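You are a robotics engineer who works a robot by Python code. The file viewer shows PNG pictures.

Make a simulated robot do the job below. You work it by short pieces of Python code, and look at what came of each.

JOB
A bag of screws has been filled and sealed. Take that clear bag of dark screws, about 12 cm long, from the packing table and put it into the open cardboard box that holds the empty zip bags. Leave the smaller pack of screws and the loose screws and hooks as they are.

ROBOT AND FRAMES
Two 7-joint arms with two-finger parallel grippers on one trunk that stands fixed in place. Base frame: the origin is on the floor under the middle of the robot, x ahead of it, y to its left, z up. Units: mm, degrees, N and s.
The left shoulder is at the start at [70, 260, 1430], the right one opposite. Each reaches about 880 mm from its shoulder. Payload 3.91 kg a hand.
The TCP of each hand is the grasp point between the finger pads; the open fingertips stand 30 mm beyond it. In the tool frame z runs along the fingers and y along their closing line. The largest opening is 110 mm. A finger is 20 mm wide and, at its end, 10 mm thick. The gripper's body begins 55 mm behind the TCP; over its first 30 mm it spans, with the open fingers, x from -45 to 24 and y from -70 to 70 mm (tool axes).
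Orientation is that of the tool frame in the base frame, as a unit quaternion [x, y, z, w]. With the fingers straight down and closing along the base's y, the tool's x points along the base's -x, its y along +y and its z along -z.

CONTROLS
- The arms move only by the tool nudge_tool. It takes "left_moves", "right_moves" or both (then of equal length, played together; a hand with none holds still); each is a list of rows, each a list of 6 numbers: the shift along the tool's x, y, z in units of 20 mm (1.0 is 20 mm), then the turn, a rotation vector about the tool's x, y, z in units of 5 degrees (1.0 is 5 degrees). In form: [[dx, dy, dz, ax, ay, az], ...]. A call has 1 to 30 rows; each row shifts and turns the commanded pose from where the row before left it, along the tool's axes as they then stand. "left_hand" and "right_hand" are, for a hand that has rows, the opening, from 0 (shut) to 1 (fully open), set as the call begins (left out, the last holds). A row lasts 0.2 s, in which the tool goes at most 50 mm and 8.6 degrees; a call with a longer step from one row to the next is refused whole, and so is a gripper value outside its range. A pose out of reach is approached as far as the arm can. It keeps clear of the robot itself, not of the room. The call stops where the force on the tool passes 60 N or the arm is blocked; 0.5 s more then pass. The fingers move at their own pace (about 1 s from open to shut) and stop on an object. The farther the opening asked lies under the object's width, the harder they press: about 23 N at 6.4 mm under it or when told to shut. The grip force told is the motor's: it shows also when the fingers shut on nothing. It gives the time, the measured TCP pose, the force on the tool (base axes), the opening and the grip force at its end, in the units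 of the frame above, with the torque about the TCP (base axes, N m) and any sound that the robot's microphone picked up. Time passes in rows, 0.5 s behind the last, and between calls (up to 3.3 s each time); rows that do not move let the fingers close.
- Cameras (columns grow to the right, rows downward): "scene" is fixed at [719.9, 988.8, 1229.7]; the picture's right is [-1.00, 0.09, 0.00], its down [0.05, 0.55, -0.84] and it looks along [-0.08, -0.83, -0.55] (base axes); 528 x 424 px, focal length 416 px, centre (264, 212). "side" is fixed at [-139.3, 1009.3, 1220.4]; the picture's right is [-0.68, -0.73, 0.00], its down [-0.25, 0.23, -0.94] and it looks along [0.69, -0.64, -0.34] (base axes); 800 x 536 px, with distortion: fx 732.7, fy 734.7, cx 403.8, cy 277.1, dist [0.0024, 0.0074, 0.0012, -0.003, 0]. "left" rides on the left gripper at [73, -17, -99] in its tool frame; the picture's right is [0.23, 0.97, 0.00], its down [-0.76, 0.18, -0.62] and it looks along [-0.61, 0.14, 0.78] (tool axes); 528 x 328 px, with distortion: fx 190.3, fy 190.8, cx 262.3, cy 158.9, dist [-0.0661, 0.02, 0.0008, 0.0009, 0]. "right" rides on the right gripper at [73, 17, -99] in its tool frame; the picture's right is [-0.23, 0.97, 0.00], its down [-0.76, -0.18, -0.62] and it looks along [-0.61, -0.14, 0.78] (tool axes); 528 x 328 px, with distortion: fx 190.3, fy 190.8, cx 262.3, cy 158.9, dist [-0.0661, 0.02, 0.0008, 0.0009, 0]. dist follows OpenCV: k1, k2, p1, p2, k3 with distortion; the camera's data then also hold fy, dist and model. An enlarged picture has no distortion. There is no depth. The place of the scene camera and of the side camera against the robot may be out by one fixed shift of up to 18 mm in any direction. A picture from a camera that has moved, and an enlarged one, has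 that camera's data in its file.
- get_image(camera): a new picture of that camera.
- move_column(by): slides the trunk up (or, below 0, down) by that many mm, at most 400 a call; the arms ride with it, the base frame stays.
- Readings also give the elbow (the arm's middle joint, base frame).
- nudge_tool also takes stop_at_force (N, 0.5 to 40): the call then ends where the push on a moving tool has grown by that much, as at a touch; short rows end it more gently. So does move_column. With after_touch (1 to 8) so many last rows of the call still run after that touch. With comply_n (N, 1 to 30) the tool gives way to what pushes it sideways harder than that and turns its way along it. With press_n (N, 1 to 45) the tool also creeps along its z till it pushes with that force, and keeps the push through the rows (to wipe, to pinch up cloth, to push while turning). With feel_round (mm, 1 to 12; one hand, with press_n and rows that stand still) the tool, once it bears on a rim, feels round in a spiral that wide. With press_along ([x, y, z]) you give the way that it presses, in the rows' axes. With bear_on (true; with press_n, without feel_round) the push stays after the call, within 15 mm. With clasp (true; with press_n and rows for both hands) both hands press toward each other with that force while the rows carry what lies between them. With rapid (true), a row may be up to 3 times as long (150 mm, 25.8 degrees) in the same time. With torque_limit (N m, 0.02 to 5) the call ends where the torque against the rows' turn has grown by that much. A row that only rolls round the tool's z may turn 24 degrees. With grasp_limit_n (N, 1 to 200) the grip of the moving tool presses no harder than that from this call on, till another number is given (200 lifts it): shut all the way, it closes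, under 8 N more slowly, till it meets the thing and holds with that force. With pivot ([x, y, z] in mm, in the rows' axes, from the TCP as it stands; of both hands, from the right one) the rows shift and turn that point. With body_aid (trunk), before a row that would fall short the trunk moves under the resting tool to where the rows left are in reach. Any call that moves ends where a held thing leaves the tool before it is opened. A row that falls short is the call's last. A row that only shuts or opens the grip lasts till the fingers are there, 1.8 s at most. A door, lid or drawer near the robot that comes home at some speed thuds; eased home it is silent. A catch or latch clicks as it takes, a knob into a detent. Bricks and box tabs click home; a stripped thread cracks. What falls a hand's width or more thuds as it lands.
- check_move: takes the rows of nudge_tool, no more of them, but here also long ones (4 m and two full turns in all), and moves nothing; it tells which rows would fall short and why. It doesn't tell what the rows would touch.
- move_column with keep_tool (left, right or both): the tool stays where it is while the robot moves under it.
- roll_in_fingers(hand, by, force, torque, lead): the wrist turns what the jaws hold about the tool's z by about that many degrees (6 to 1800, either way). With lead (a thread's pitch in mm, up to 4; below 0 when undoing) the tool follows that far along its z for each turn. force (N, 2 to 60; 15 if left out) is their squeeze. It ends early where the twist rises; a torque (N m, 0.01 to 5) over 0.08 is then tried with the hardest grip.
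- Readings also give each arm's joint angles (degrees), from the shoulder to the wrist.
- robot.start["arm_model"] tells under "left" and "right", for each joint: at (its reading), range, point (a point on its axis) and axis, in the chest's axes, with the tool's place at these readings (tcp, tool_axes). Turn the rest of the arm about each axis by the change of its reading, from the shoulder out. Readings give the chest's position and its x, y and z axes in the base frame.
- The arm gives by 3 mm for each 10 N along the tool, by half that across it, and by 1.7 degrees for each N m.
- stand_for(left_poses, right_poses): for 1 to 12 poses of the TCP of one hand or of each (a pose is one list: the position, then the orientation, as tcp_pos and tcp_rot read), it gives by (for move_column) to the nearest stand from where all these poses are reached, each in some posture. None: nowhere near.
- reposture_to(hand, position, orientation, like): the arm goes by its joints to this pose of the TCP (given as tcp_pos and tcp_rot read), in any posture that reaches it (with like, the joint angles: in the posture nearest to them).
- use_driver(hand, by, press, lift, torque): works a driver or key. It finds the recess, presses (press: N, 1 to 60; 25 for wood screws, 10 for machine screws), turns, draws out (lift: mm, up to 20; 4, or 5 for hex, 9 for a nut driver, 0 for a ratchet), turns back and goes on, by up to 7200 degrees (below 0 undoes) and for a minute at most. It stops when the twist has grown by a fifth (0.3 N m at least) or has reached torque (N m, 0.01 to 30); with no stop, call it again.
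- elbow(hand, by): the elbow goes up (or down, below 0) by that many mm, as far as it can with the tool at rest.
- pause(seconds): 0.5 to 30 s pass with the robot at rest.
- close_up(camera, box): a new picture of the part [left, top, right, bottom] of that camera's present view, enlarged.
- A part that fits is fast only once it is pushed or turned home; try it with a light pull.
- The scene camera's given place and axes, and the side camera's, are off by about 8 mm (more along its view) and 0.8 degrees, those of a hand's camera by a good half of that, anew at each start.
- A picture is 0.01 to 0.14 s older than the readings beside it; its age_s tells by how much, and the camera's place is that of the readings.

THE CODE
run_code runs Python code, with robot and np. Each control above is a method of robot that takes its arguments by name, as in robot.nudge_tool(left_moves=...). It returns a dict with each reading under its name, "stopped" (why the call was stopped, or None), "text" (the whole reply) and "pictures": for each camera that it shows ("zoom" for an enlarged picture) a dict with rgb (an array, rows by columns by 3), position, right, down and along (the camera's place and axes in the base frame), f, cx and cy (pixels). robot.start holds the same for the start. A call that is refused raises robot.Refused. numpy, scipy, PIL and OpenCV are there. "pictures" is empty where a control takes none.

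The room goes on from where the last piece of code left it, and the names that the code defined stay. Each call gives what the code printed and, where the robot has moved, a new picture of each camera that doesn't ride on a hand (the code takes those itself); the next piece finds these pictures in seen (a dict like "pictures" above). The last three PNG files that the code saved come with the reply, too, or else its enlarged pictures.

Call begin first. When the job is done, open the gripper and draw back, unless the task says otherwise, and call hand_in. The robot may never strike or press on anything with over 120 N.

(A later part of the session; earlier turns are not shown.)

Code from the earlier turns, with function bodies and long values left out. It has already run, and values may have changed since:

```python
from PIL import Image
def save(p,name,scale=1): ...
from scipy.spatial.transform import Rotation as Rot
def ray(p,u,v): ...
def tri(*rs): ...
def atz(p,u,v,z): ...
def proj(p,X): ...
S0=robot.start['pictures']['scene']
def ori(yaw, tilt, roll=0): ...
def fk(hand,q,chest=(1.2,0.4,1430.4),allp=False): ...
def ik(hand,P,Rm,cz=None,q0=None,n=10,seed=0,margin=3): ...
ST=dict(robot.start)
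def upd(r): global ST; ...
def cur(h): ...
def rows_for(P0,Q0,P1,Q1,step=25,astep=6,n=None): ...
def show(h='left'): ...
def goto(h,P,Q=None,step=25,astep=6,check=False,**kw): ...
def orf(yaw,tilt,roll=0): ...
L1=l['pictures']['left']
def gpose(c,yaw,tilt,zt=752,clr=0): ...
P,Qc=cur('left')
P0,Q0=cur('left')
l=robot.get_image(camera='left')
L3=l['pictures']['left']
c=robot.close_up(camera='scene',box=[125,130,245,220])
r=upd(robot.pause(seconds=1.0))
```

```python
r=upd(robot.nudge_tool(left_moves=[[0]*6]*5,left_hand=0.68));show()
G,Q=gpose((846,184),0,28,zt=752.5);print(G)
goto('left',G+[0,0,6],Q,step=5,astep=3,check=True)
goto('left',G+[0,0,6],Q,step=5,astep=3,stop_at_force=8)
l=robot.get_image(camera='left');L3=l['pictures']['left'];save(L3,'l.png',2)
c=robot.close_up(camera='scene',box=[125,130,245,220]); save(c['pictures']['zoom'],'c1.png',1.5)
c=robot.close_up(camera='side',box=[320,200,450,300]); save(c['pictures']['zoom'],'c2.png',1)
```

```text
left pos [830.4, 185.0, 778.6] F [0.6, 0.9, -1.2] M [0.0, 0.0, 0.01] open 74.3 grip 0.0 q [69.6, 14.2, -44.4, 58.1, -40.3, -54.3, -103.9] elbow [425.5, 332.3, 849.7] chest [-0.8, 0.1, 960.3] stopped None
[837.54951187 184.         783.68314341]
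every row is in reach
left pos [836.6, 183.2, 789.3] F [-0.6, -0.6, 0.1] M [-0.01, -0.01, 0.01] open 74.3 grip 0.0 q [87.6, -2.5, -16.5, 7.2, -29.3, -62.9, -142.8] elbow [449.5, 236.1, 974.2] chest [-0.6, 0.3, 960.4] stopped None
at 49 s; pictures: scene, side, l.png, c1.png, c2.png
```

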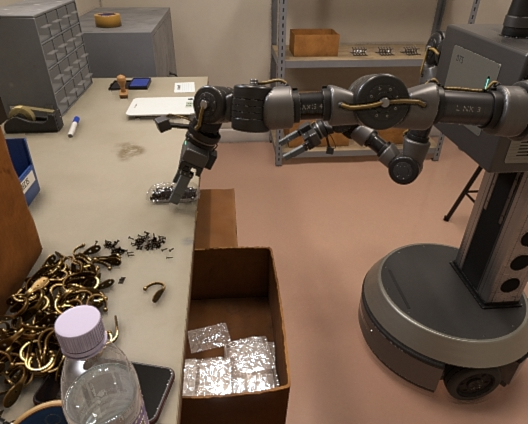

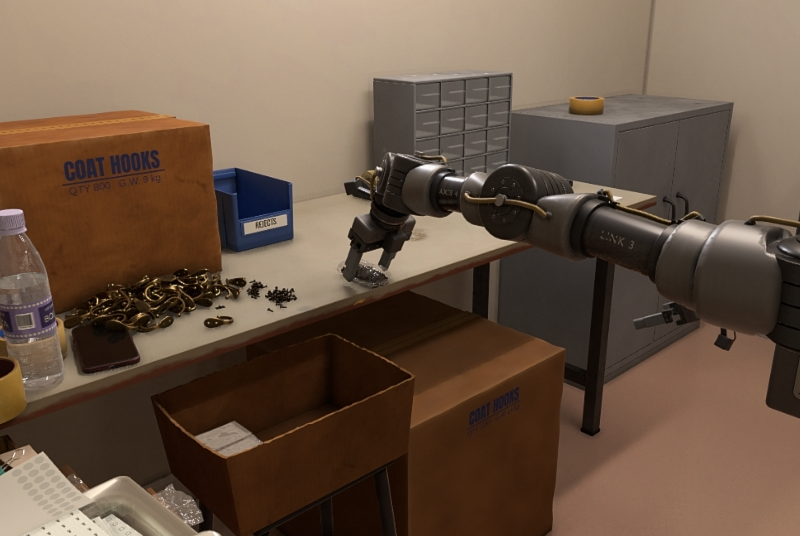

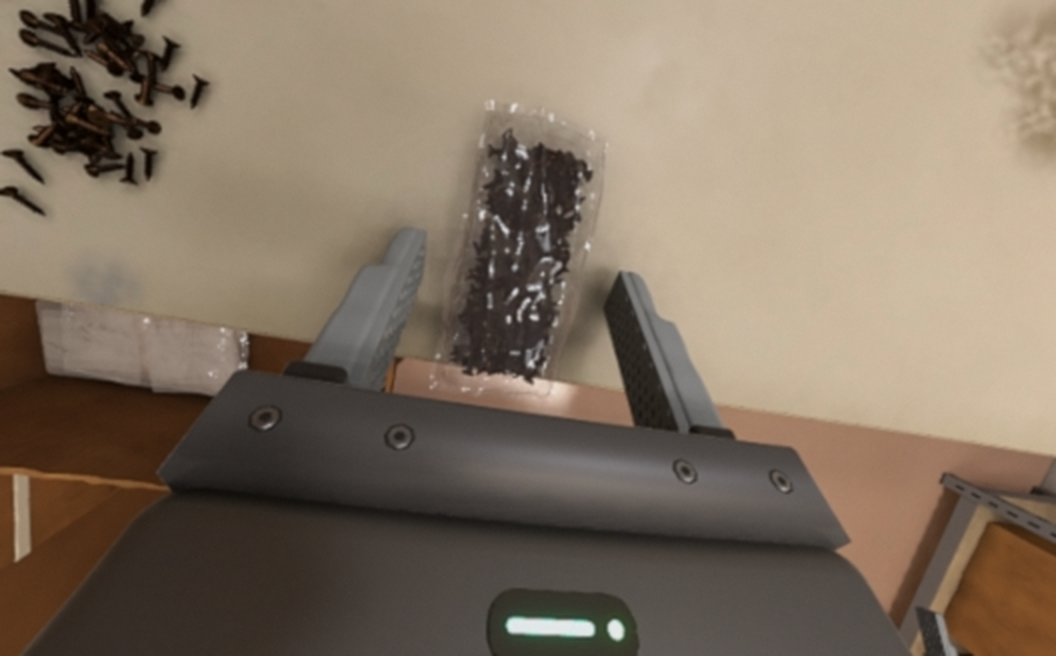

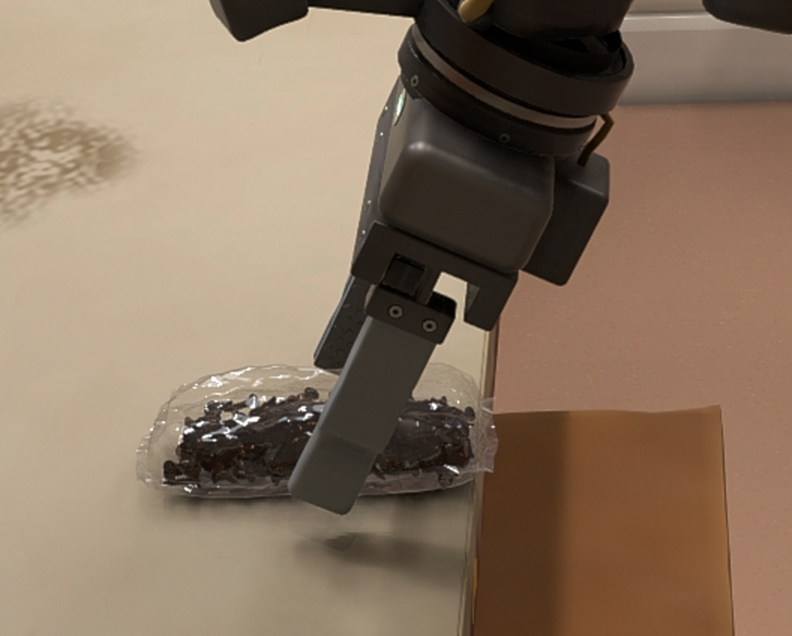

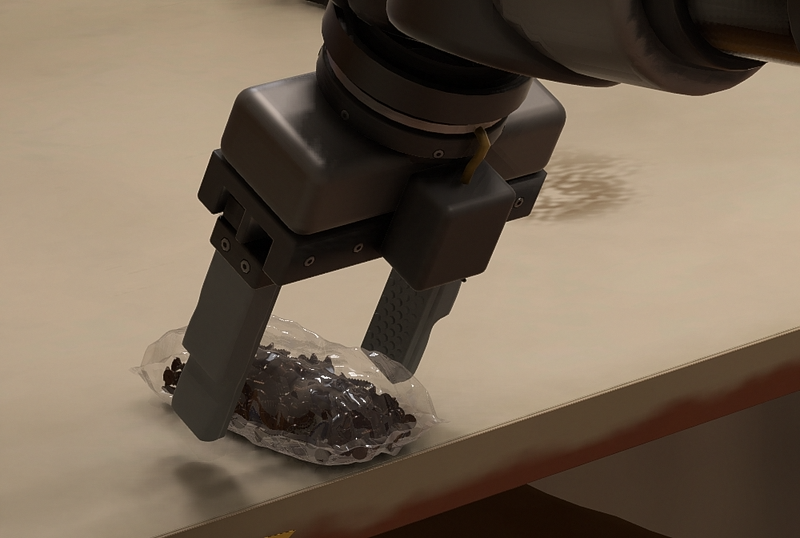

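```python
goto('left',[837,183.5,783],Q,step=2,stop_at_force=4)
r=upd(robot.nudge_tool(left_moves=[[0]*6]*6,left_hand=0,grasp_limit_n=7));show()
r=upd(robot.nudge_tool(left_moves=[[0]*6]*4,left_hand=0,grasp_limit_n=15));show()
goto('left',[826,184,812],Q,step=5)
r=upd(robot.pause(seconds=1.0));print(r['left_mean force']);show()
l=robot.get_image(camera='left');L4=l['pictures']['left'];save(L4,'l.png',2)
c=robot.close_up(camera='scene',box=[125,115,265,220]);ZS=c['pictures']['zoom']; save(ZS,'c1.png',1.5)
```

```text
left pos [838.6, 185.2, 783.6] F [0.3, -0.8, -0.2] M [0.0, 0.0, -0.02] open 74.3 grip 0.0 q [83.9, -2.0, -14.2, 14.1, -27.4, -66.8, -144.7] elbow [448.0, 240.9, 952.4] chest [-0.9, 0.1, 960.7] stopped None
left pos [838.7, 184.8, 783.6] F [-0.8, 1.2, -0.8] M [-0.01, 0.03, 0.0] open 48.5 grip 6.6 q [84.1, -2.2, -14.0, 13.5, -26.6, -66.7, -145.5] elbow [448.5, 236.4, 951.3] chest [-0.4, -0.8, 960.3] stopped None
left pos [838.8, 184.8, 783.6] F [-0.4, 0.4, 0.7] M [0.02, -0.03, -0.02] open 48.5 grip 13.4 q [84.1, -2.2, -14.0, 13.4, -26.6, -66.7, -145.6] elbow [448.5, 236.4, 951.3] chest [-0.4, -0.8, 960.3] stopped None
left pos [825.2, 182.3, 811.1] F [-0.2, 0.1, -1.4] M [0.0, 0.0, 0.01] open 48.5 grip 13.5 q [83.4, -0.2, -13.6, 21.9, -40.6, -72.4, -132.5] elbow [448.7, 251.4, 947.4] chest [-0.2, -0.8, 960.3] stopped None
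[0.35, 0.05, -1.8]
left pos [825.3, 182.1, 810.8] F [-0.1, -0.4, -1.7] M [-0.01, 0.06, 0.02] open 48.5 grip 12.9 q [83.4, -0.2, -13.6, 21.8, -40.5, -72.4, -132.6] elbow [448.7, 251.4, 947.4] chest [-0.1, -0.8, 960.3] stopped None
at 57 s; pictures: scene, side, l.png, c1.png
```

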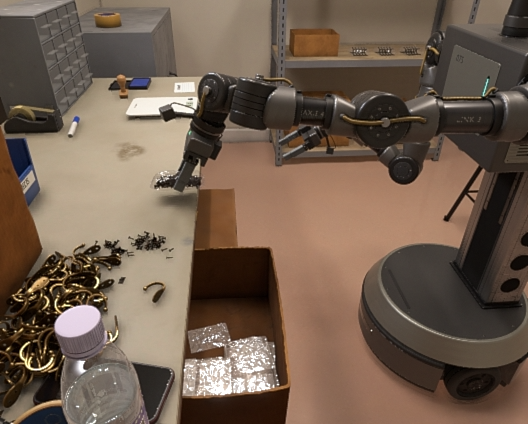

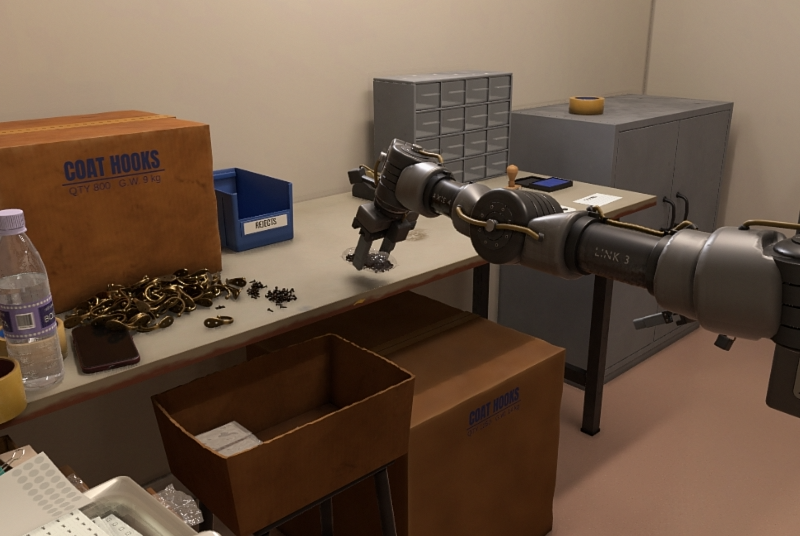

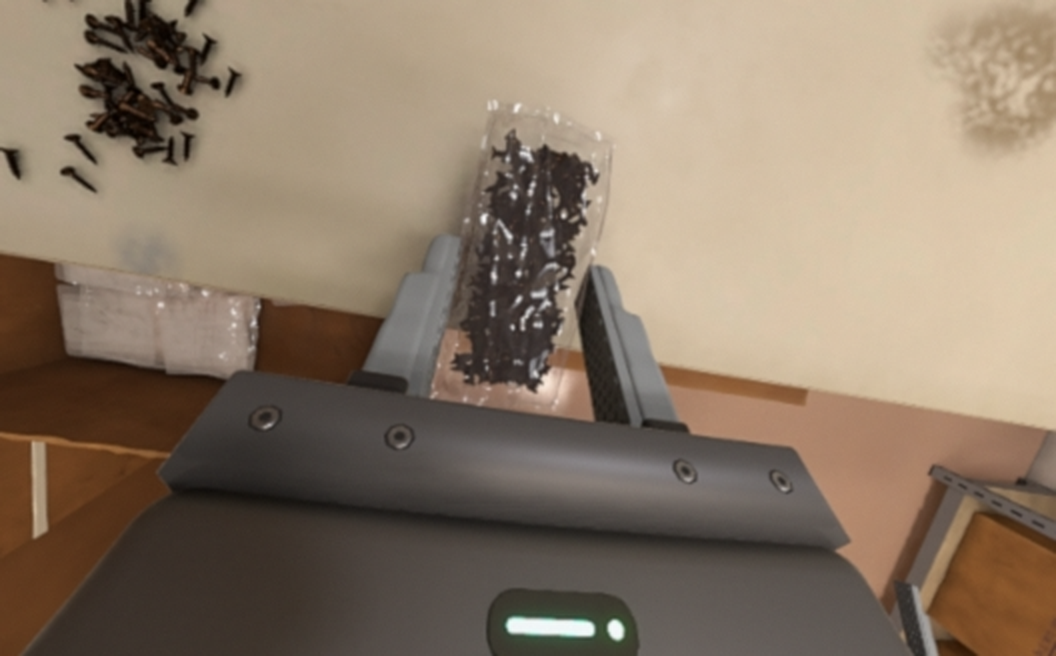

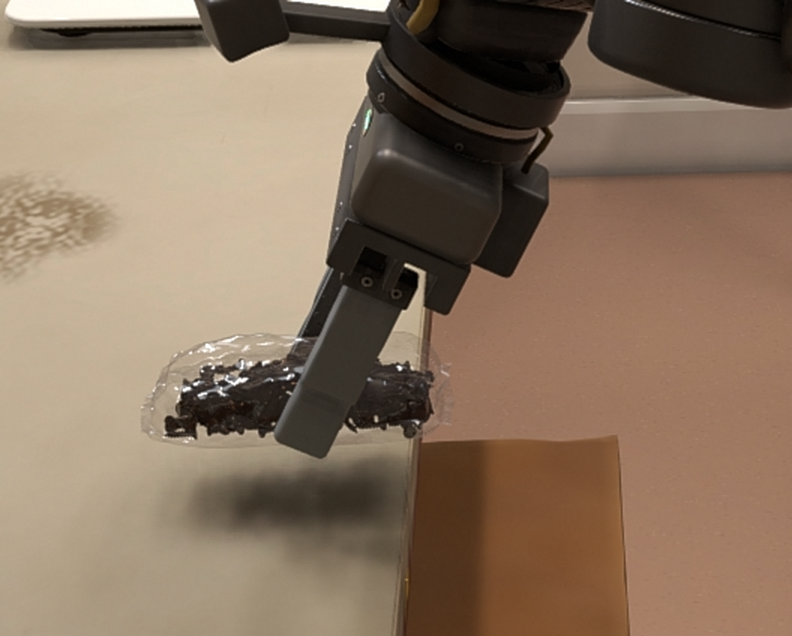

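```python
goto('left',[715,230,815],Q,step=15)
goto('left',[705,350,800],Q,step=15)
l=robot.get_image(camera='left');L5=l['pictures']['left'];save(L5,'l.png',2)
c=robot.close_up(camera='scene',box=[150,70,350,270]);ZS=c['pictures']['zoom']; save(ZS,'c1.png',2)
```

```text
left pos [715.6, 231.2, 815.6] F [0.4, 0.8, -1.5] M [-0.01, -0.02, -0.02] open 48.5 grip 13.3 q [60.6, -10.6, 23.8, 77.3, -57.0, -115.4, -141.3] elbow [409.4, 201.3, 801.0] chest [-0.1, -0.7, 960.1] stopped None
left pos [701.8, 348.7, 799.6] F [0.3, 0.3, -1.6] M [0.01, 0.04, 0.01] open 48.5 grip 12.9 q [59.7, -3.7, 35.3, 79.9, -55.6, -114.9, -156.9] elbow [408.6, 253.0, 788.6] chest [-0.1, -0.8, 960.2] stopped None
at 62 s; pictures: scene, side, l.png, c1.png
```

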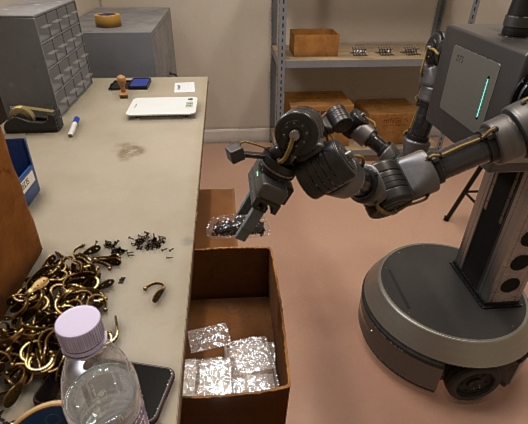

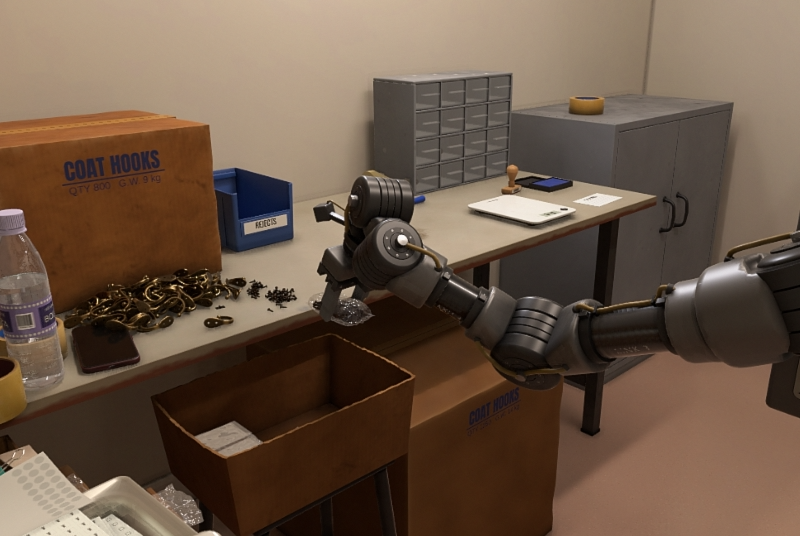

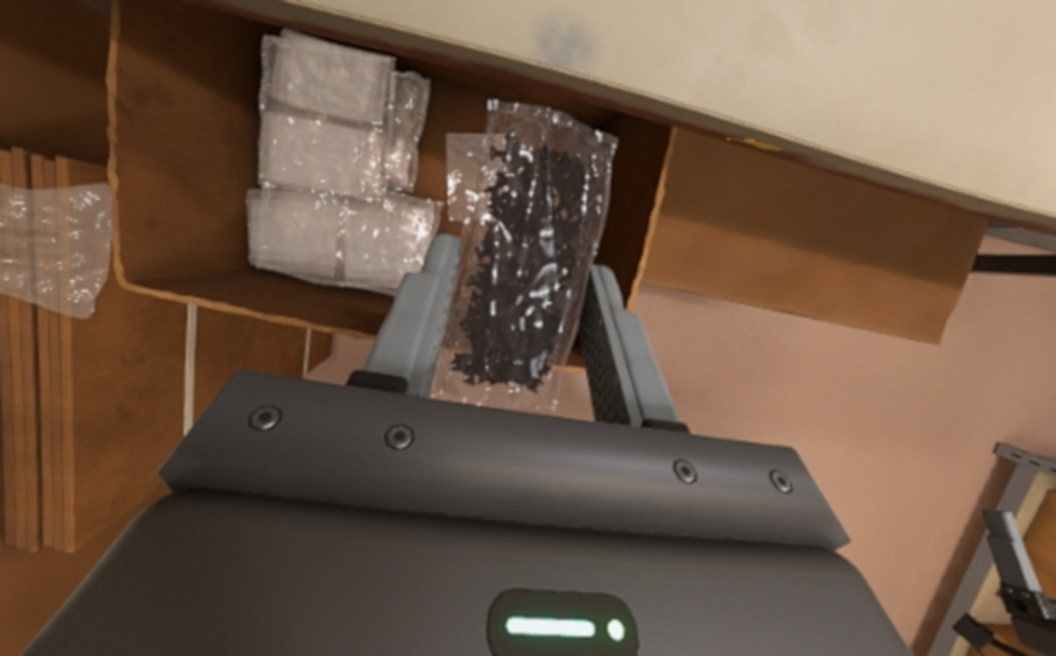

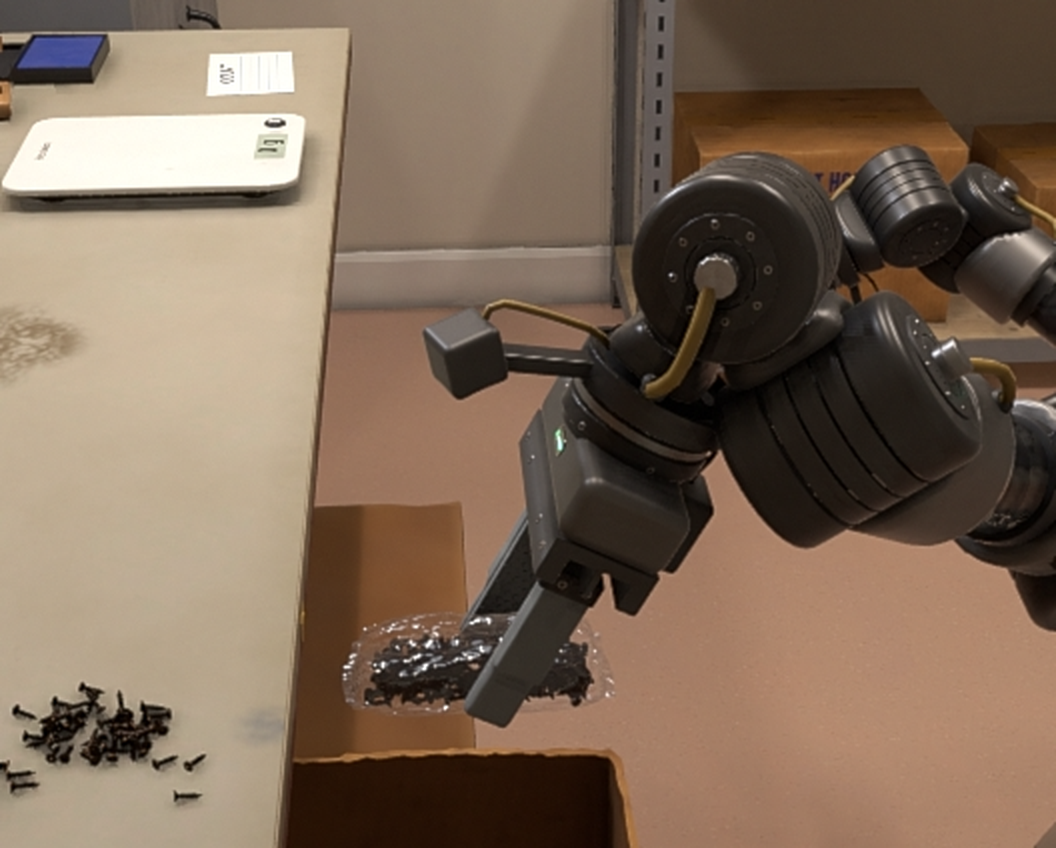

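```python
print('front-left corner',tri(ray(L1,19.5,177.5),ray(L5,61,142)),atz(L5,61,142,650))
print('front rim',[atz(L5,u/2,v/2,650) for u,v in [(200,302),(370,335),(570,368)]])
print('right rim',[atz(L5,u/2,v/2,650) for u,v in [(672,128),(632,305)]])
print('table edge',[atz(L5,u/2,v/2,750) for u,v in [(400,22),(700,118)]])
print('zip corner',tri(ray(L5,223.5,66.5),ray(L1,191,163)),tri(ray(L5,124,95),ray(L1,87,152)))
print('zip single',[atz(S0,160+u/4.95,230+v/3.28,504) for u,v in []], [atz(S0,u,v,504) for u,v in [(188,331),(226,323),(231,343),(191,352)]],atz(L5,223.5,66.5,504))
print('stack',[atz(L5,u/2,v/2,510) for u,v in [(248,190),(250,265),(443,203),(430,78),(283,30)]])
r=upd(robot.elbow(hand='left',by=300));show();print(r['text'][:300])
```

```text
front-left corner (array([653.5, 586. , 665.8]), [1.3, 1.3]) [648.7 601.3 650. ]
front rim [array([645.6, 550.6, 650. ]), array([643.1, 433.5, 650. ]), array([643.7, 285. , 650. ])]
right rim [array([828.4, 251.3, 650. ]), array([699.7, 249.1, 650. ])]
table edge [array([801.7, 415.5, 750. ]), array([796.4, 281.8, 750. ])]
zip corner (array([776.5, 376.3, 562.6]), [49.6, 49.6]) (array([728.5, 585.1, 546.4]), [0.7, 0.7])
zip single [] [array([829. , 351.9, 504. ]), array([744.8, 336.8, 504. ]), array([735.1, 393.5, 504. ]), array([819.4, 408.9, 504. ])] [824.4 423.2 504. ]
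stack [array([728.7, 606.9, 510. ]), array([654.5, 598.4, 510. ]), array([754.3, 414.4, 510. ]), array([870.6, 447.9, 510. ]), array([882.2, 590.2, 510. ])]
left pos [702.2, 349.0, 799.8] F [0.7, -0.3, -0.7] M [0.03, 0.06, 0.05] open 48.5 grip 13.7 q [59.8, -3.7, 35.3, 79.8, -55.5, -114.9, -156.8] elbow [408.3, 253.5, 792.9] chest [-0.2, -0.7, 960.2] stopped None
time_s: 62.3
left_tcp_pos: [702.2, 349.0, 799.8]
left_tcp_rot: [0.97, 0.0, 0.243, 0.0]
left_contact_force: [0.7, -0.3, -0.7]
left_moment: [0.03, 0.06, 0.05]
left_opening: 48.5
left_grasp_force: 13.7
left_joint angles: [59.8, -3.7, 35.3, 79.8, -55.5, -114.9, -156.8]
left_elbow: [408.3, 253.5, 792.9]
at 62 s; pictures: scene, side
```

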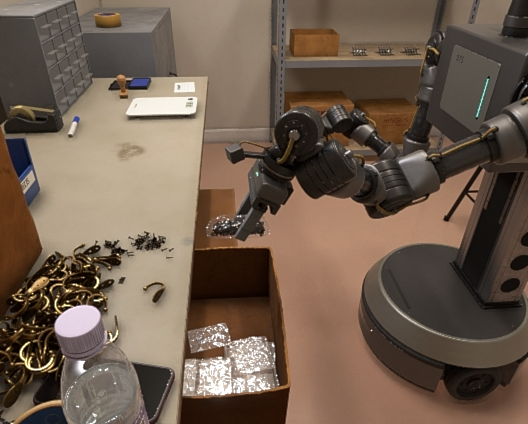

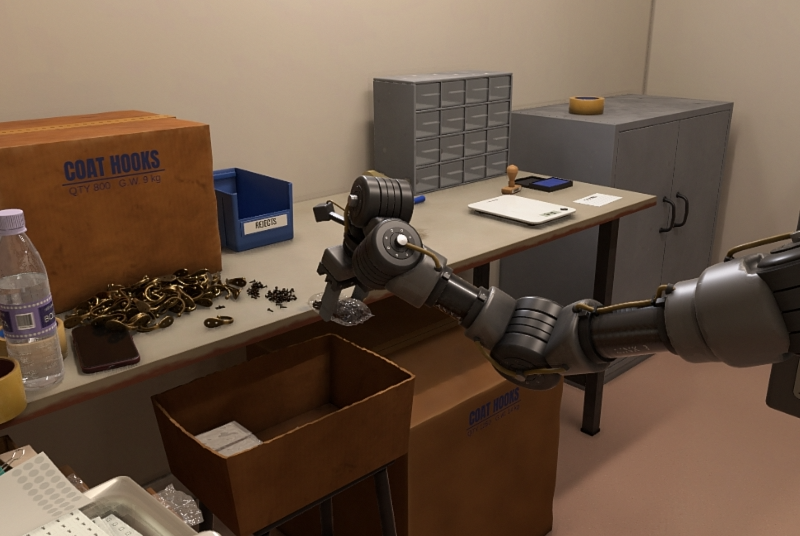

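```python
upd(robot.move_column(by=170,keep_tool='left'));show()
r=upd(robot.elbow(hand='left',by=300));show();print(r['text'][-400:])
```

```text
left pos [702.6, 351.6, 799.5] F [-0.4, -1.3, -1.3] M [0.01, 0.01, 0.02] open 48.5 grip 13.5 q [42.1, 7.2, 17.4, 72.5, -51.9, -86.8, -146.8] elbow [343.1, 319.2, 873.2] chest [-0.0, 0.5, 1130.5] stopped None
left pos [703.7, 348.4, 802.2] F [-0.3, -0.1, -0.4] M [0.02, 0.04, 0.01] open 48.5 grip 13.6 q [79.0, 38.6, -87.9, 71.1, -57.4, -20.3, -64.0] elbow [378.7, 471.5, 1068.6] chest [0.1, -0.5, 1130.6] stopped None
1, 0.867, 0.001, 0.498]
right_contact_force: [0.0, 0.1, -0.1]
right_moment: [-0.01, 0.0, -0.02]
right_opening: 110.0
right_grasp_force: 0.2
right_joint angles: [5.5, -6.9, 35.2, 124.9, -59.1, -61.3, 28.5]
right_elbow: [132.3, -231.9, 757.0]
trunk travel left (down, up): [-640.0, 300.0]
chest position: [0.1, -0.5, 1130.6]
chest axes: [[1.0, 0.0, -0.0004], [0.0, 1.0, 0.0004], [0.0004, -0.0004, 1.0]]
at 68 s; pictures: scene, side
```

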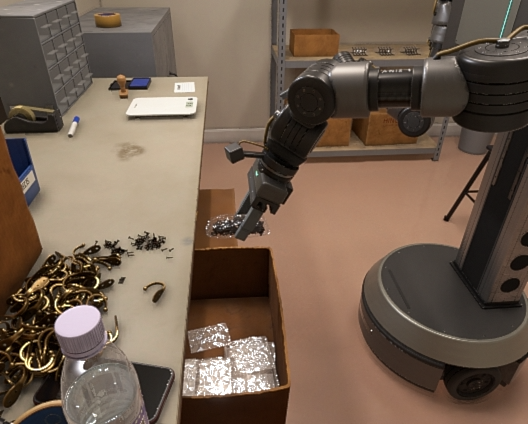

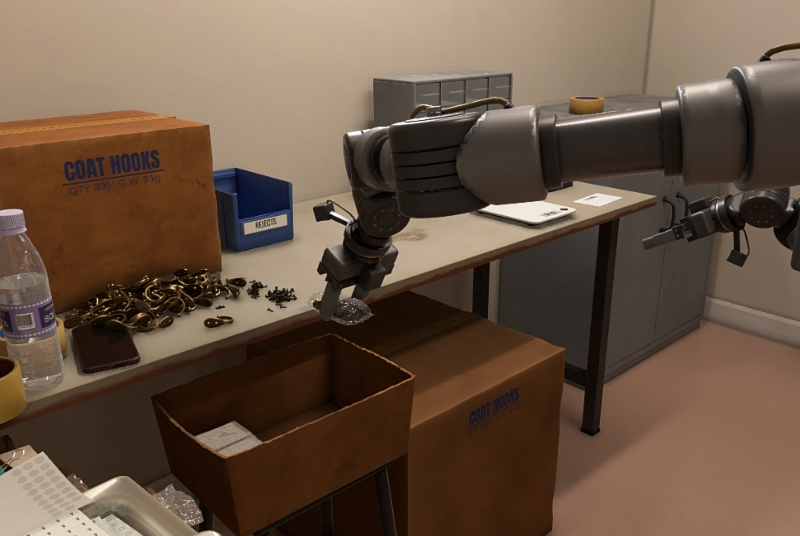

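```python
def rect(x0,x1,z0,z1,n=12):
    a=np.linspace(0,1,n)
    return np.r_[np.c_[x0+(x1-x0)*a,np.full(n,z0)],np.c_[x0+(x1-x0)*a,np.full(n,z1)],np.c_[np.full(n,x0),z0+(z1-z0)*a],np.c_[np.full(n,x1),z0+(z1-z0)*a]]
def circ(x,z,r,n=30):
    a=np.linspace(0,2*np.pi,n);return np.c_[x+r*np.cos(a),z+r*np.sin(a)]
def T(t):
    t=np.radians(t);return np.array([[np.cos(t),np.sin(t)],[np.sin(t),-np.cos(t)]])
bagp=rect(-46,68,-33,2)@np.linalg.inv(T(28))
parts={'finger':rect(-12,12,-55,30),'body':rect(-25,25,-103,-55),'motor':rect(-47,-24,-103,-66),'ring':rect(-37,37,-140,-103),'wrist':circ(0,-190,52),'cam':circ(80,-109,22),'stalk':rect(37,70,-138,-108),'bag':bagp}
obs={'table':(797,1400,724,752),'front':(642,652,400,660),'far':(872,880,400,655)}
def clr(x,z,t,verbose=False):
    best=(1e9,)
    for pn,p in parts.items():
        w=p@T(t)+[x,z]
        for on,(x0,x1,z0,z1) in obs.items():
            d=np.hypot(np.maximum(0,np.maximum(x0-w[:,0],w[:,0]-x1)),np.maximum(0,np.maximum(z0-w[:,1],w[:,1]-z1))).min()
            if d<best[0]: best=(round(float(d),1),pn,on)
    return best
for z in range(780,530,-15):
    out=[]
    for t in [10,16,22,28]:
        b=max((clr(x,z,t),x) for x in range(680,810,3));out.append((t,b[1],b[0][0]))
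    print(z,out)
```

```text
780 [(10, 680, 52.5), (16, 680, 52.3), (22, 680, 51.3), (28, 680, 49.0)]
765 [(10, 680, 51.7), (16, 680, 50.1), (22, 680, 49.7), (28, 680, 49.0)]
750 [(10, 680, 51.7), (16, 680, 50.1), (22, 680, 49.2), (28, 680, 49.0)]
735 [(10, 683, 47.9), (16, 683, 46.8), (22, 683, 44.9), (28, 686, 42.0)]
720 [(10, 701, 38.4), (16, 698, 35.4), (22, 698, 31.7), (28, 701, 27.2)]
705 [(10, 731, 36.5), (16, 728, 31.3), (22, 722, 25.2), (28, 716, 21.4)]
690 [(10, 743, 37.2), (16, 746, 42.1), (22, 740, 38.0), (28, 764, 32.0)]
675 [(10, 731, 22.8), (16, 734, 30.1), (22, 740, 37.0), (28, 743, 44.5)]
660 [(10, 719, 12.7), (16, 725, 21.1), (22, 731, 28.9), (28, 737, 36.2)]
645 [(10, 713, 6.2), (16, 719, 14.9), (22, 725, 23.6), (28, 737, 24.6)]
630 [(10, 710, 4.1), (16, 716, 12.1), (22, 728, 14.8), (28, 740, 16.7)]
615 [(10, 710, 4.1), (16, 719, 6.6), (22, 731, 9.5), (28, 743, 12.2)]
600 [(10, 713, 2.5), (16, 722, 3.9), (22, 734, 6.6), (28, 746, 7.9)]
585 [(10, 719, 3.6), (16, 728, 3.3), (22, 737, 4.1), (28, 749, 7.1)]
570 [(10, 728, 12.1), (16, 734, 8.4), (22, 743, 8.8), (28, 752, 9.0)]
555 [(10, 740, 23.8), (16, 746, 20.4), (22, 755, 17.2), (28, 767, 14.9)]
540 [(10, 746, 29.8), (16, 761, 32.5), (22, 776, 26.0), (28, 788, 14.9)]
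at 68 s; pictures: none, as the robot has not moved
```

```python
def boxp(x0,x1,y0,y1,z0,z1,n=5):
    g=np.array(np.meshgrid(np.linspace(x0,x1,n),np.linspace(y0,y1,n),np.linspace(z0,z1,n))).reshape(3,-1).T
    m=(g[:,0]==x0)|(g[:,0]==x1)|(g[:,1]==y0)|(g[:,1]==y1)|(g[:,2]==z0)|(g[:,2]==z1)
    return g[m]
def sph(c,r,n=120):
    i=np.arange(n)+.5;ph=np.arccos(1-2*i/n);th=np.pi*(1+5**.5)*i
    return np.array(c)+r*np.c_[np.cos(th)*np.sin(ph),np.sin(th)*np.sin(ph),np.cos(ph)]
def cyl(r,z0,z1):
    a=np.linspace(0,2*np.pi,20);return np.vstack([np.c_[r*np.cos(a),r*np.sin(a),np.full(20,z)] for z in np.linspace(z0,z1,4)])
P3={'finger':boxp(-12,12,-50,50,-55,30),'body':boxp(-25,25,-63,63,-103,-55,7),'motor':boxp(-47,-24,-22,22,-103,-66),'ring':cyl(37,-140,-103),'wrist':sph([0,0,-190],55),'cam':sph([80,-19,-109],22,60),'bag':orf(0,28).inv().apply(boxp(-46,68,-25,25,-33,2,7))}
names=sum([[k]*len(v) for k,v in P3.items()],[]);PP=np.vstack(list(P3.values()))
O3={'table':([797,-800,724],[1400,1200,752]),'front':([642,245,400],[652,605,660]),'far':([872,245,400],[880,605,655]),'right':([642,245,400],[880,256,660]),'stack':([652,405,400],[872,600,550])}
def clr3(P,Qm,W=None):
    w=(Qm.apply(PP) if W is None else W)+P;best=(1e9,)
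    for on,(lo,hi) in O3.items():
        d=np.linalg.norm(np.maximum(0,np.maximum(np.array(lo)-w,w-np.array(hi))),axis=1);i=d.argmin()
        if d[i]<best[0]: best=(round(float(d[i]),1),names[i],on)
    return best
for yaw in [0,20,35,50,70,90]:
  for t in [15,28]:
    Qm=orf(yaw,t);W=Qm.apply(PP);out=[]
    for z in [700,660,630,610,590,570,550]:
        b=max((clr3([x,y,z],Qm,W)[0],x,y) for x in range(690,790,5) for y in (335,350,365,385));out.append((z,b[1],b[2],b[0]))
    print(yaw,t,out)
```

```text
0 15 [(700, 735, 385, 35.7), (660, 725, 385, 19.2), (630, 715, 385, 10.8), (610, 720, 385, 5.7), (590, 725, 365, 2.8), (570, 735, 335, 9.4), (550, 775, 335, 16.0)]
0 28 [(700, 720, 385, 23.1), (660, 735, 385, 37.0), (630, 740, 385, 16.7), (610, 745, 385, 11.1), (590, 750, 385, 6.5), (570, 755, 335, 9.7), (550, 785, 335, 16.0)]
20 15 [(700, 735, 385, 31.2), (660, 730, 385, 20.4), (630, 725, 385, 11.3), (610, 725, 385, 6.9), (590, 730, 350, 7.3), (570, 785, 335, 3.1), (550, 785, 335, 2.4)]
20 28 [(700, 750, 385, 22.0), (660, 740, 385, 36.2), (630, 745, 385, 18.4), (610, 750, 385, 13.3), (590, 755, 350, 8.5), (570, 785, 385, 0.0), (550, 785, 385, 0.0)]
35 15 [(700, 725, 385, 24.1), (660, 730, 385, 20.9), (630, 730, 385, 16.8), (610, 735, 385, 11.1), (590, 745, 335, 1.8), (570, 785, 385, 0.0), (550, 785, 385, 0.0)]
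35 28 [(700, 725, 385, 22.1), (660, 735, 385, 29.2), (630, 750, 385, 22.5), (610, 750, 385, 15.6), (590, 760, 385, 7.0), (570, 785, 385, 0.0), (550, 785, 385, 0.0)]
50 15 [(700, 720, 385, 23.6), (660, 725, 385, 17.9), (630, 730, 385, 17.4), (610, 740, 385, 12.5), (590, 755, 335, 4.3), (570, 770, 335, 1.2), (550, 785, 385, 0.0)]
50 28 [(700, 725, 385, 23.8), (660, 725, 385, 24.3), (630, 745, 385, 15.5), (610, 755, 385, 15.5), (590, 770, 385, 7.0), (570, 785, 385, 0.0), (550, 785, 385, 0.0)]
70 15 [(700, 715, 385, 16.7), (660, 720, 385, 15.1), (630, 720, 385, 14.1), (610, 735, 385, 8.8), (590, 755, 335, 4.9), (570, 760, 335, 1.0), (550, 785, 385, 0.0)]
70 28 [(700, 720, 385, 20.8), (660, 720, 385, 16.3), (630, 735, 385, 10.1), (610, 745, 385, 11.5), (590, 765, 385, 7.0), (570, 785, 385, 0.0), (550, 785, 385, 0.0)]
90 15 [(700, 715, 385, 15.2), (660, 720, 385, 14.0), (630, 720, 385, 14.0), (610, 725, 385, 10.0), (590, 735, 335, 9.4), (570, 735, 335, 4.7), (550, 735, 335, 3.3)]
90 28 [(700, 715, 385, 15.2), (660, 720, 385, 14.0), (630, 725, 385, 9.0), (610, 730, 385, 12.0), (590, 735, 385, 7.0), (570, 785, 385, 0.0), (550, 785, 385, 0.0)]
at 68 s; pictures: none, as the robot has not moved
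```

```python
from PIL import ImageDraw
c=robot.close_up(camera='scene',box=[205,125,315,250]);ZS=c['pictures']['zoom']
c=robot.close_up(camera='side',box=[290,190,430,400]);ZD=c['pictures']['zoom']
P,Qc=cur('left')
def edges(x0,x1,y0,y1,z0,z1):
    V=[(x,y,z) for x in(x0,x1) for y in (y0,y1) for z in (z0,z1)]
    return [(np.array(a),np.array(b)) for i,a in enumerate(V) for b in V[i+1:] if sum(u!=v for u,v in zip(a,b))==1]
def overlay(Z,name,off,sc=2,P=None,Qc=None):
    if P is None:P,Qc=cur('left')
    im=Image.fromarray(Z['rgb']).resize((Z['rgb'].shape[1]*sc,Z['rgb'].shape[0]*sc),Image.LANCZOS).point(lambda v:min(255,int(255*(v/255)**.65)));d=ImageDraw.Draw(im)
    h=ST['left_opening']/2
    for bx in [(-10,10,h,h+10,-55,30),(-10,10,-h-10,-h,-55,30),(-25,25,-63,63,-103,-55),(-47,-24,-22,22,-103,-66)]:
        for a_,b_ in edges(*bx):
            d.line([tuple(proj(Z,P+Qc.apply(a_)+off)*sc),tuple(proj(Z,P+Qc.apply(b_)+off)*sc)],fill=(0,255,0))
    for cpt,r in [([80,-19,-109],22),([0,0,-190],45)]:
        w=P+Qc.apply(cpt)+off;u=proj(Z,w)*sc;rr=r*Z['f']*sc/((w-Z['position'])@Z['along'])
        d.ellipse([u[0]-rr,u[1]-rr,u[0]+rr,u[1]+rr],outline=(255,255,0))
    im.save(name)
overlay(ZS,'c1.png',np.array([-10,0,0]));overlay(ZD,'c2.png',np.array([0,0,0]))
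c=robot.close_up(camera='left',box=[20,0,400,200]);ZL=c['pictures']['zoom'];save(ZL,'c3.png',2)
L6=robot.get_image(camera='left')['pictures']['left']
```

```text
at 68 s; pictures: c1.png, c2.png, c3.png
```

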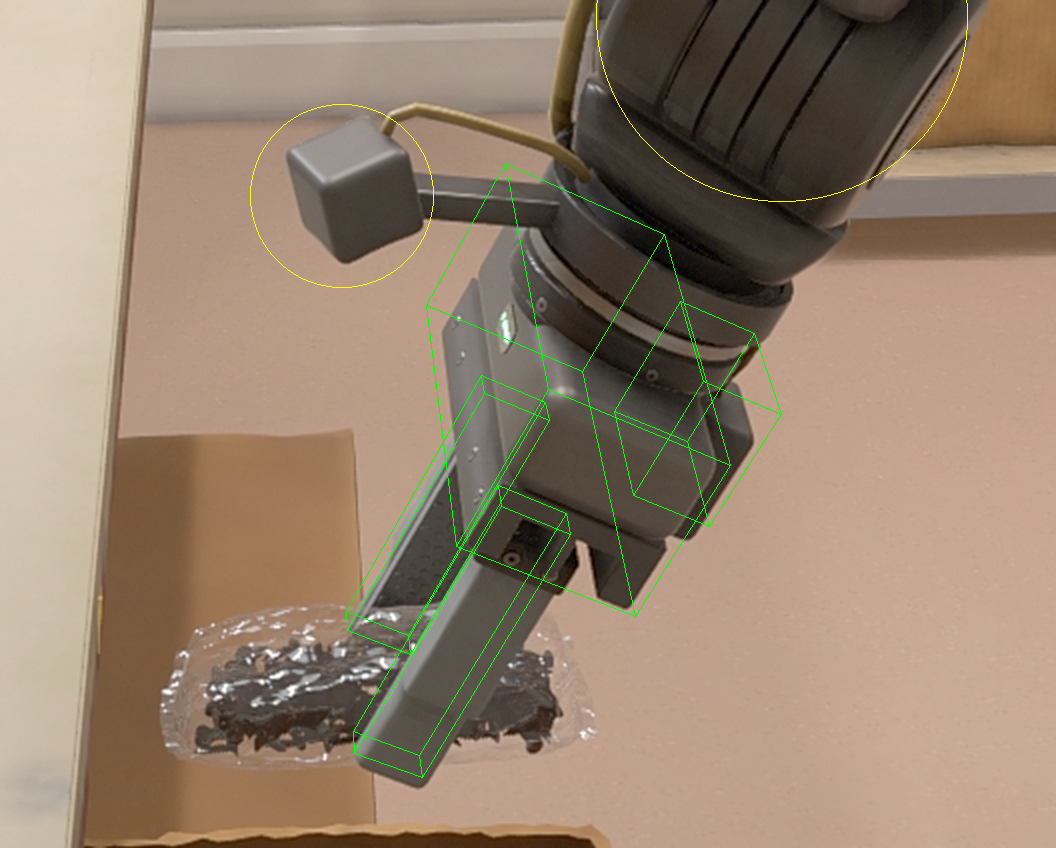

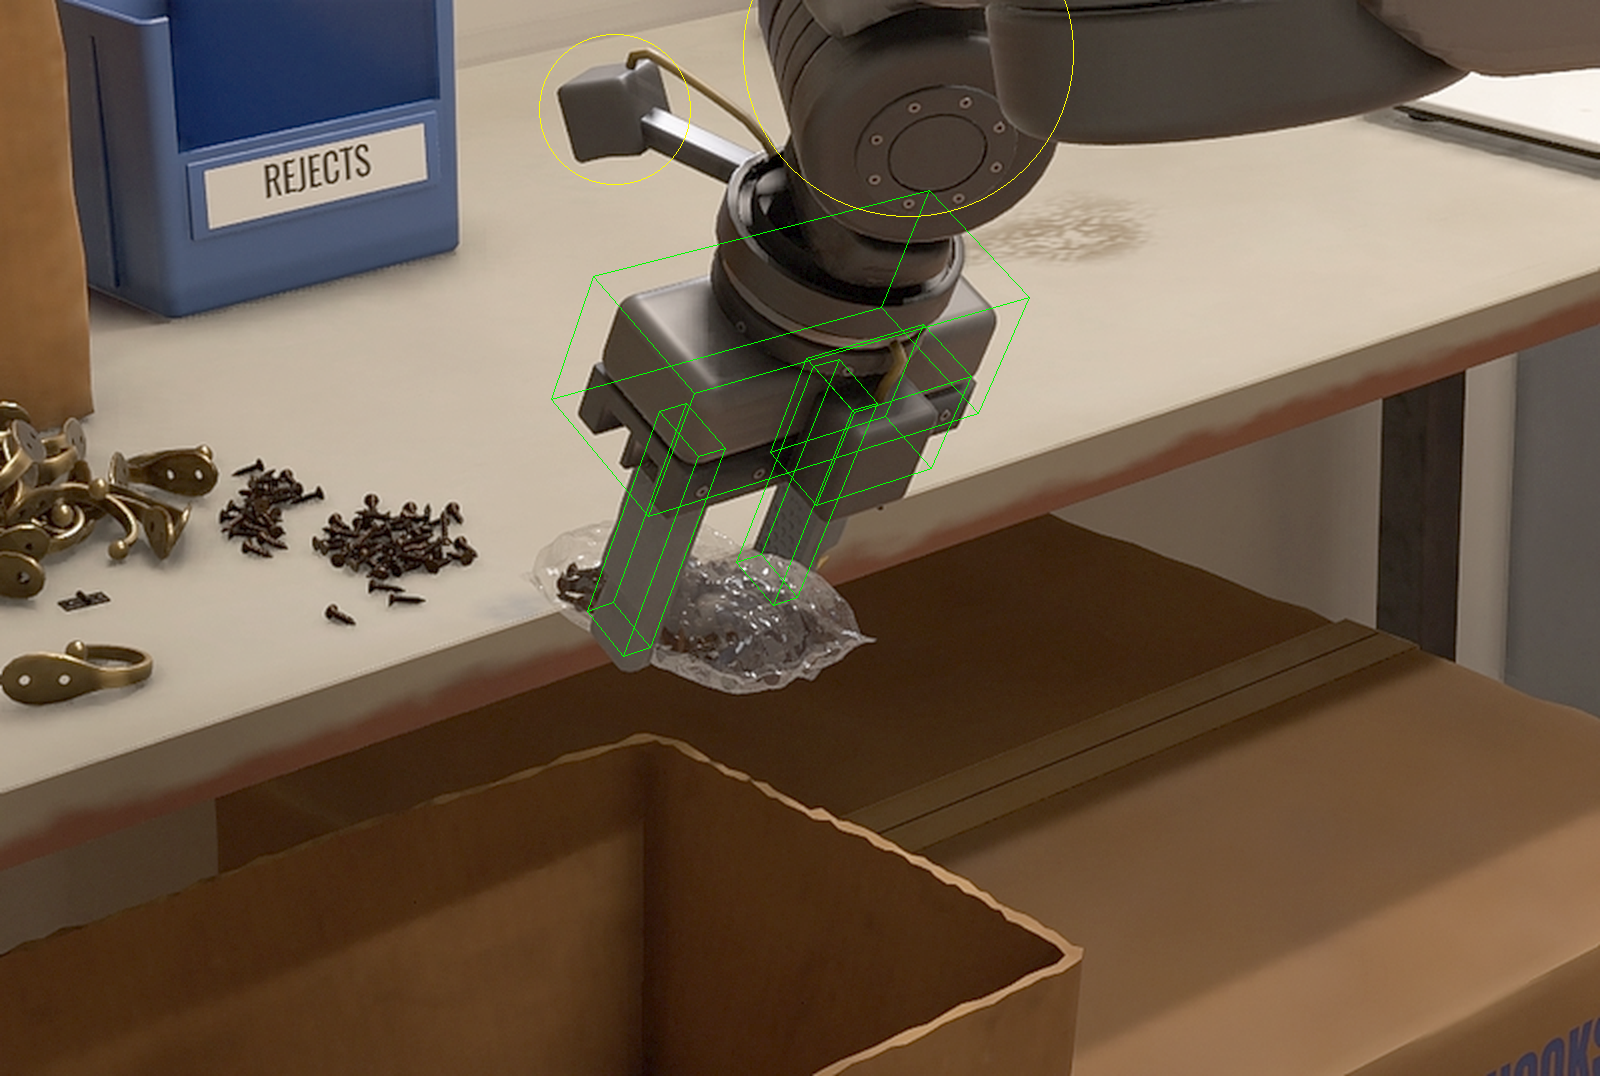

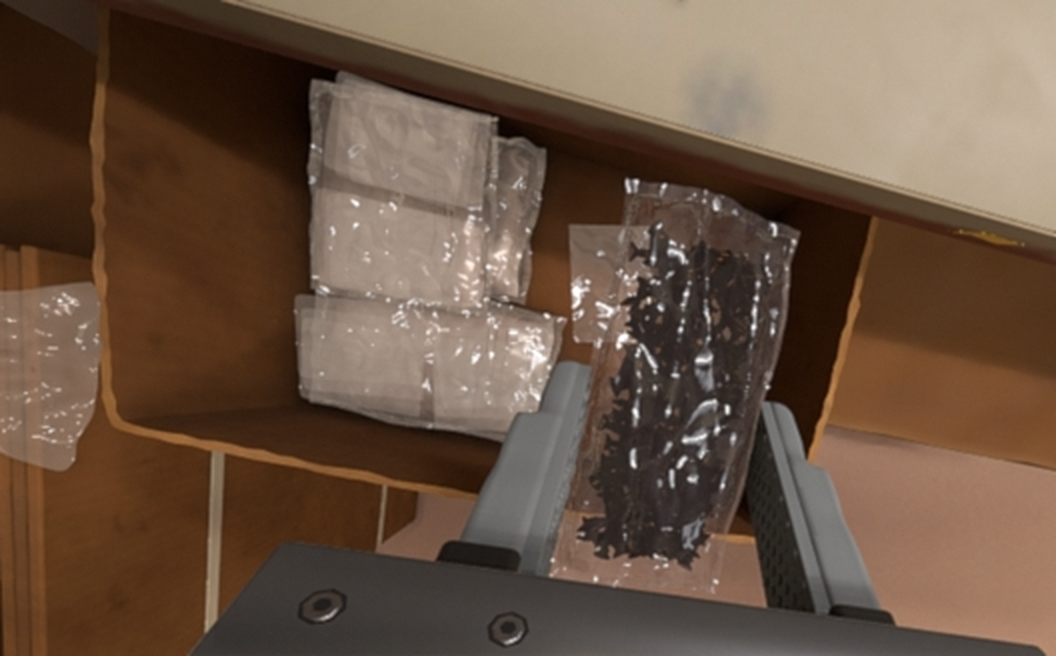

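```python
P3={'finger':boxp(-12,12,-48,48,-55,30),'body':boxp(-23,23,-58,58,-96,-52,7),'motor':boxp(-45,-22,-20,20,-94,-55),'ring':cyl(34,-128,-96),'wrist':np.r_[sph([0,0,-185],52),cyl(42,-165,-135)],'cam':sph([78,-18,-106],19,60),'bag':orf(0,28).inv().apply(boxp(-46,68,-25,25,-33,2,7))}
names=sum([[k]*len(v) for k,v in P3.items()],[]);PP=np.vstack(list(P3.values()))
O3={'table':([799,-800,725],[1400,1200,752]),'front':([642,245,400],[651,605,655]),'far':([872,245,400],[880,605,655]),'right':([642,245,400],[880,255,655]),'stackA':([652,405,400],[758,600,540]),'stackB':([758,438,400],[872,600,550])}
def orl(yaw,lean,tilt): return Rot.from_euler('y',-lean,degrees=True)*orf(yaw,tilt)
for yaw,lean,t in [(0,0,28),(0,0,34),(20,0,28),(30,0,28),(30,10,20),(40,0,28),(40,12,15),(55,15,10)]:
    Qm=orl(yaw,lean,t);W=Qm.apply(PP);out=[]
    for z in [720,700,660,630,610,595,580,565,550,538]:
        b=max((min(clr3([x,y,z],Qm,W)[0],30),-abs(y-350),x,y) for x in range(690,794,4) for y in (335,345,355,365));out.append((z,b[2],b[3],b[0]))
    print(yaw,lean,t,out)
```

```text
0 0 28 [(720, 698, 355, 30), (700, 722, 355, 24.7), (660, 750, 355, 30.0), (630, 738, 355, 20.2), (610, 746, 355, 15.4), (595, 750, 355, 11.8), (580, 750, 335, 14.9), (565, 762, 335, 14.7), (550, 782, 335, 22.0), (538, 786, 345, 16.0)]
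0 0 34 [(720, 702, 355, 28.7), (700, 714, 355, 22.0), (660, 762, 355, 30), (630, 750, 355, 23.1), (610, 758, 355, 16.8), (595, 758, 355, 16.8), (580, 762, 355, 13.8), (565, 778, 355, 13.5), (550, 790, 355, 8.9), (538, 790, 355, 0.0)]
20 0 28 [(720, 694, 355, 30), (700, 754, 355, 23.0), (660, 754, 355, 30), (630, 746, 355, 23.4), (610, 750, 355, 18.3), (595, 754, 355, 14.4), (580, 758, 345, 13.1), (565, 778, 345, 13.1), (550, 786, 345, 13.1), (538, 786, 345, 13.1)]
30 0 28 [(720, 694, 355, 30), (700, 726, 355, 23.1), (660, 742, 355, 30), (630, 746, 355, 26.7), (610, 750, 355, 22.0), (595, 754, 355, 18.6), (580, 766, 355, 10.3), (565, 790, 355, 10.6), (550, 790, 355, 10.6), (538, 790, 355, 10.6)]
30 10 20 [(720, 690, 355, 29.5), (700, 722, 355, 20.8), (660, 746, 355, 30), (630, 750, 355, 27.6), (610, 754, 355, 22.0), (595, 758, 355, 19.4), (580, 770, 345, 12.9), (565, 786, 355, 12.8), (550, 786, 345, 12.5), (538, 786, 345, 12.5)]
40 0 28 [(720, 698, 355, 30), (700, 726, 355, 23.5), (660, 734, 355, 30), (630, 750, 355, 28.3), (610, 754, 365, 23.6), (595, 758, 355, 17.4), (580, 766, 355, 13.1), (565, 790, 355, 10.9), (550, 790, 355, 10.9), (538, 790, 355, 10.9)]
40 12 15 [(720, 698, 355, 30), (700, 726, 355, 24.5), (660, 734, 355, 30), (630, 750, 355, 26.3), (610, 758, 355, 23.5), (595, 762, 355, 20.1), (580, 770, 345, 15.8), (565, 786, 345, 15.3), (550, 786, 345, 15.3), (538, 786, 345, 15.3)]
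55 15 10 [(720, 706, 355, 30), (700, 726, 355, 30), (660, 730, 355, 29.8), (630, 746, 355, 19.7), (610, 754, 355, 20.0), (595, 766, 345, 23.6), (580, 782, 345, 19.6), (565, 786, 345, 19.6), (550, 786, 345, 19.6), (538, 786, 345, 19.6)]
at 68 s; pictures: none, as the robot has not moved
```

```python
QA=orl(52,15,12);W=QA.apply(PP)
for z in [800,780,760,740,720,700,680,660,640,620,605,590,575,560,545,536]:
    b=max((min(clr3([x,y,z],QA,W)[0],40),-abs(y-350),x,y) for x in range(690,794,2) for y in (340,345,350,355,360));print(z,b[2:],clr3([b[2],b[3],z],QA,W))
goto('left',[705,352,785],QA,step=10,astep=4,check=True)
```

```text
800 (694, 350) (41.6, 'bag', 'table')
780 (692, 350) (41.4, 'bag', 'table')
760 (692, 350) (41.4, 'bag', 'table')
740 (694, 350) (41.0, 'bag', 'table')
720 (704, 350) (31.9, 'finger', 'front')
700 (724, 350) (28.5, 'bag', 'table')
680 (730, 350) (32.3, 'body', 'table')
660 (730, 350) (30.7, 'bag', 'front')
640 (746, 350) (22.0, 'body', 'table')
620 (754, 350) (22.2, 'body', 'table')
605 (760, 350) (22.1, 'body', 'front')
590 (770, 345) (23.6, 'finger', 'stackA')
575 (786, 345) (18.8, 'finger', 'stackA')
560 (786, 345) (18.7, 'finger', 'stackA')
545 (786, 345) (18.7, 'finger', 'stackA')
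536 (786, 345) (18.7, 'finger', 'stackA')
every row is in reach
at 68 s; pictures: scene, side
```

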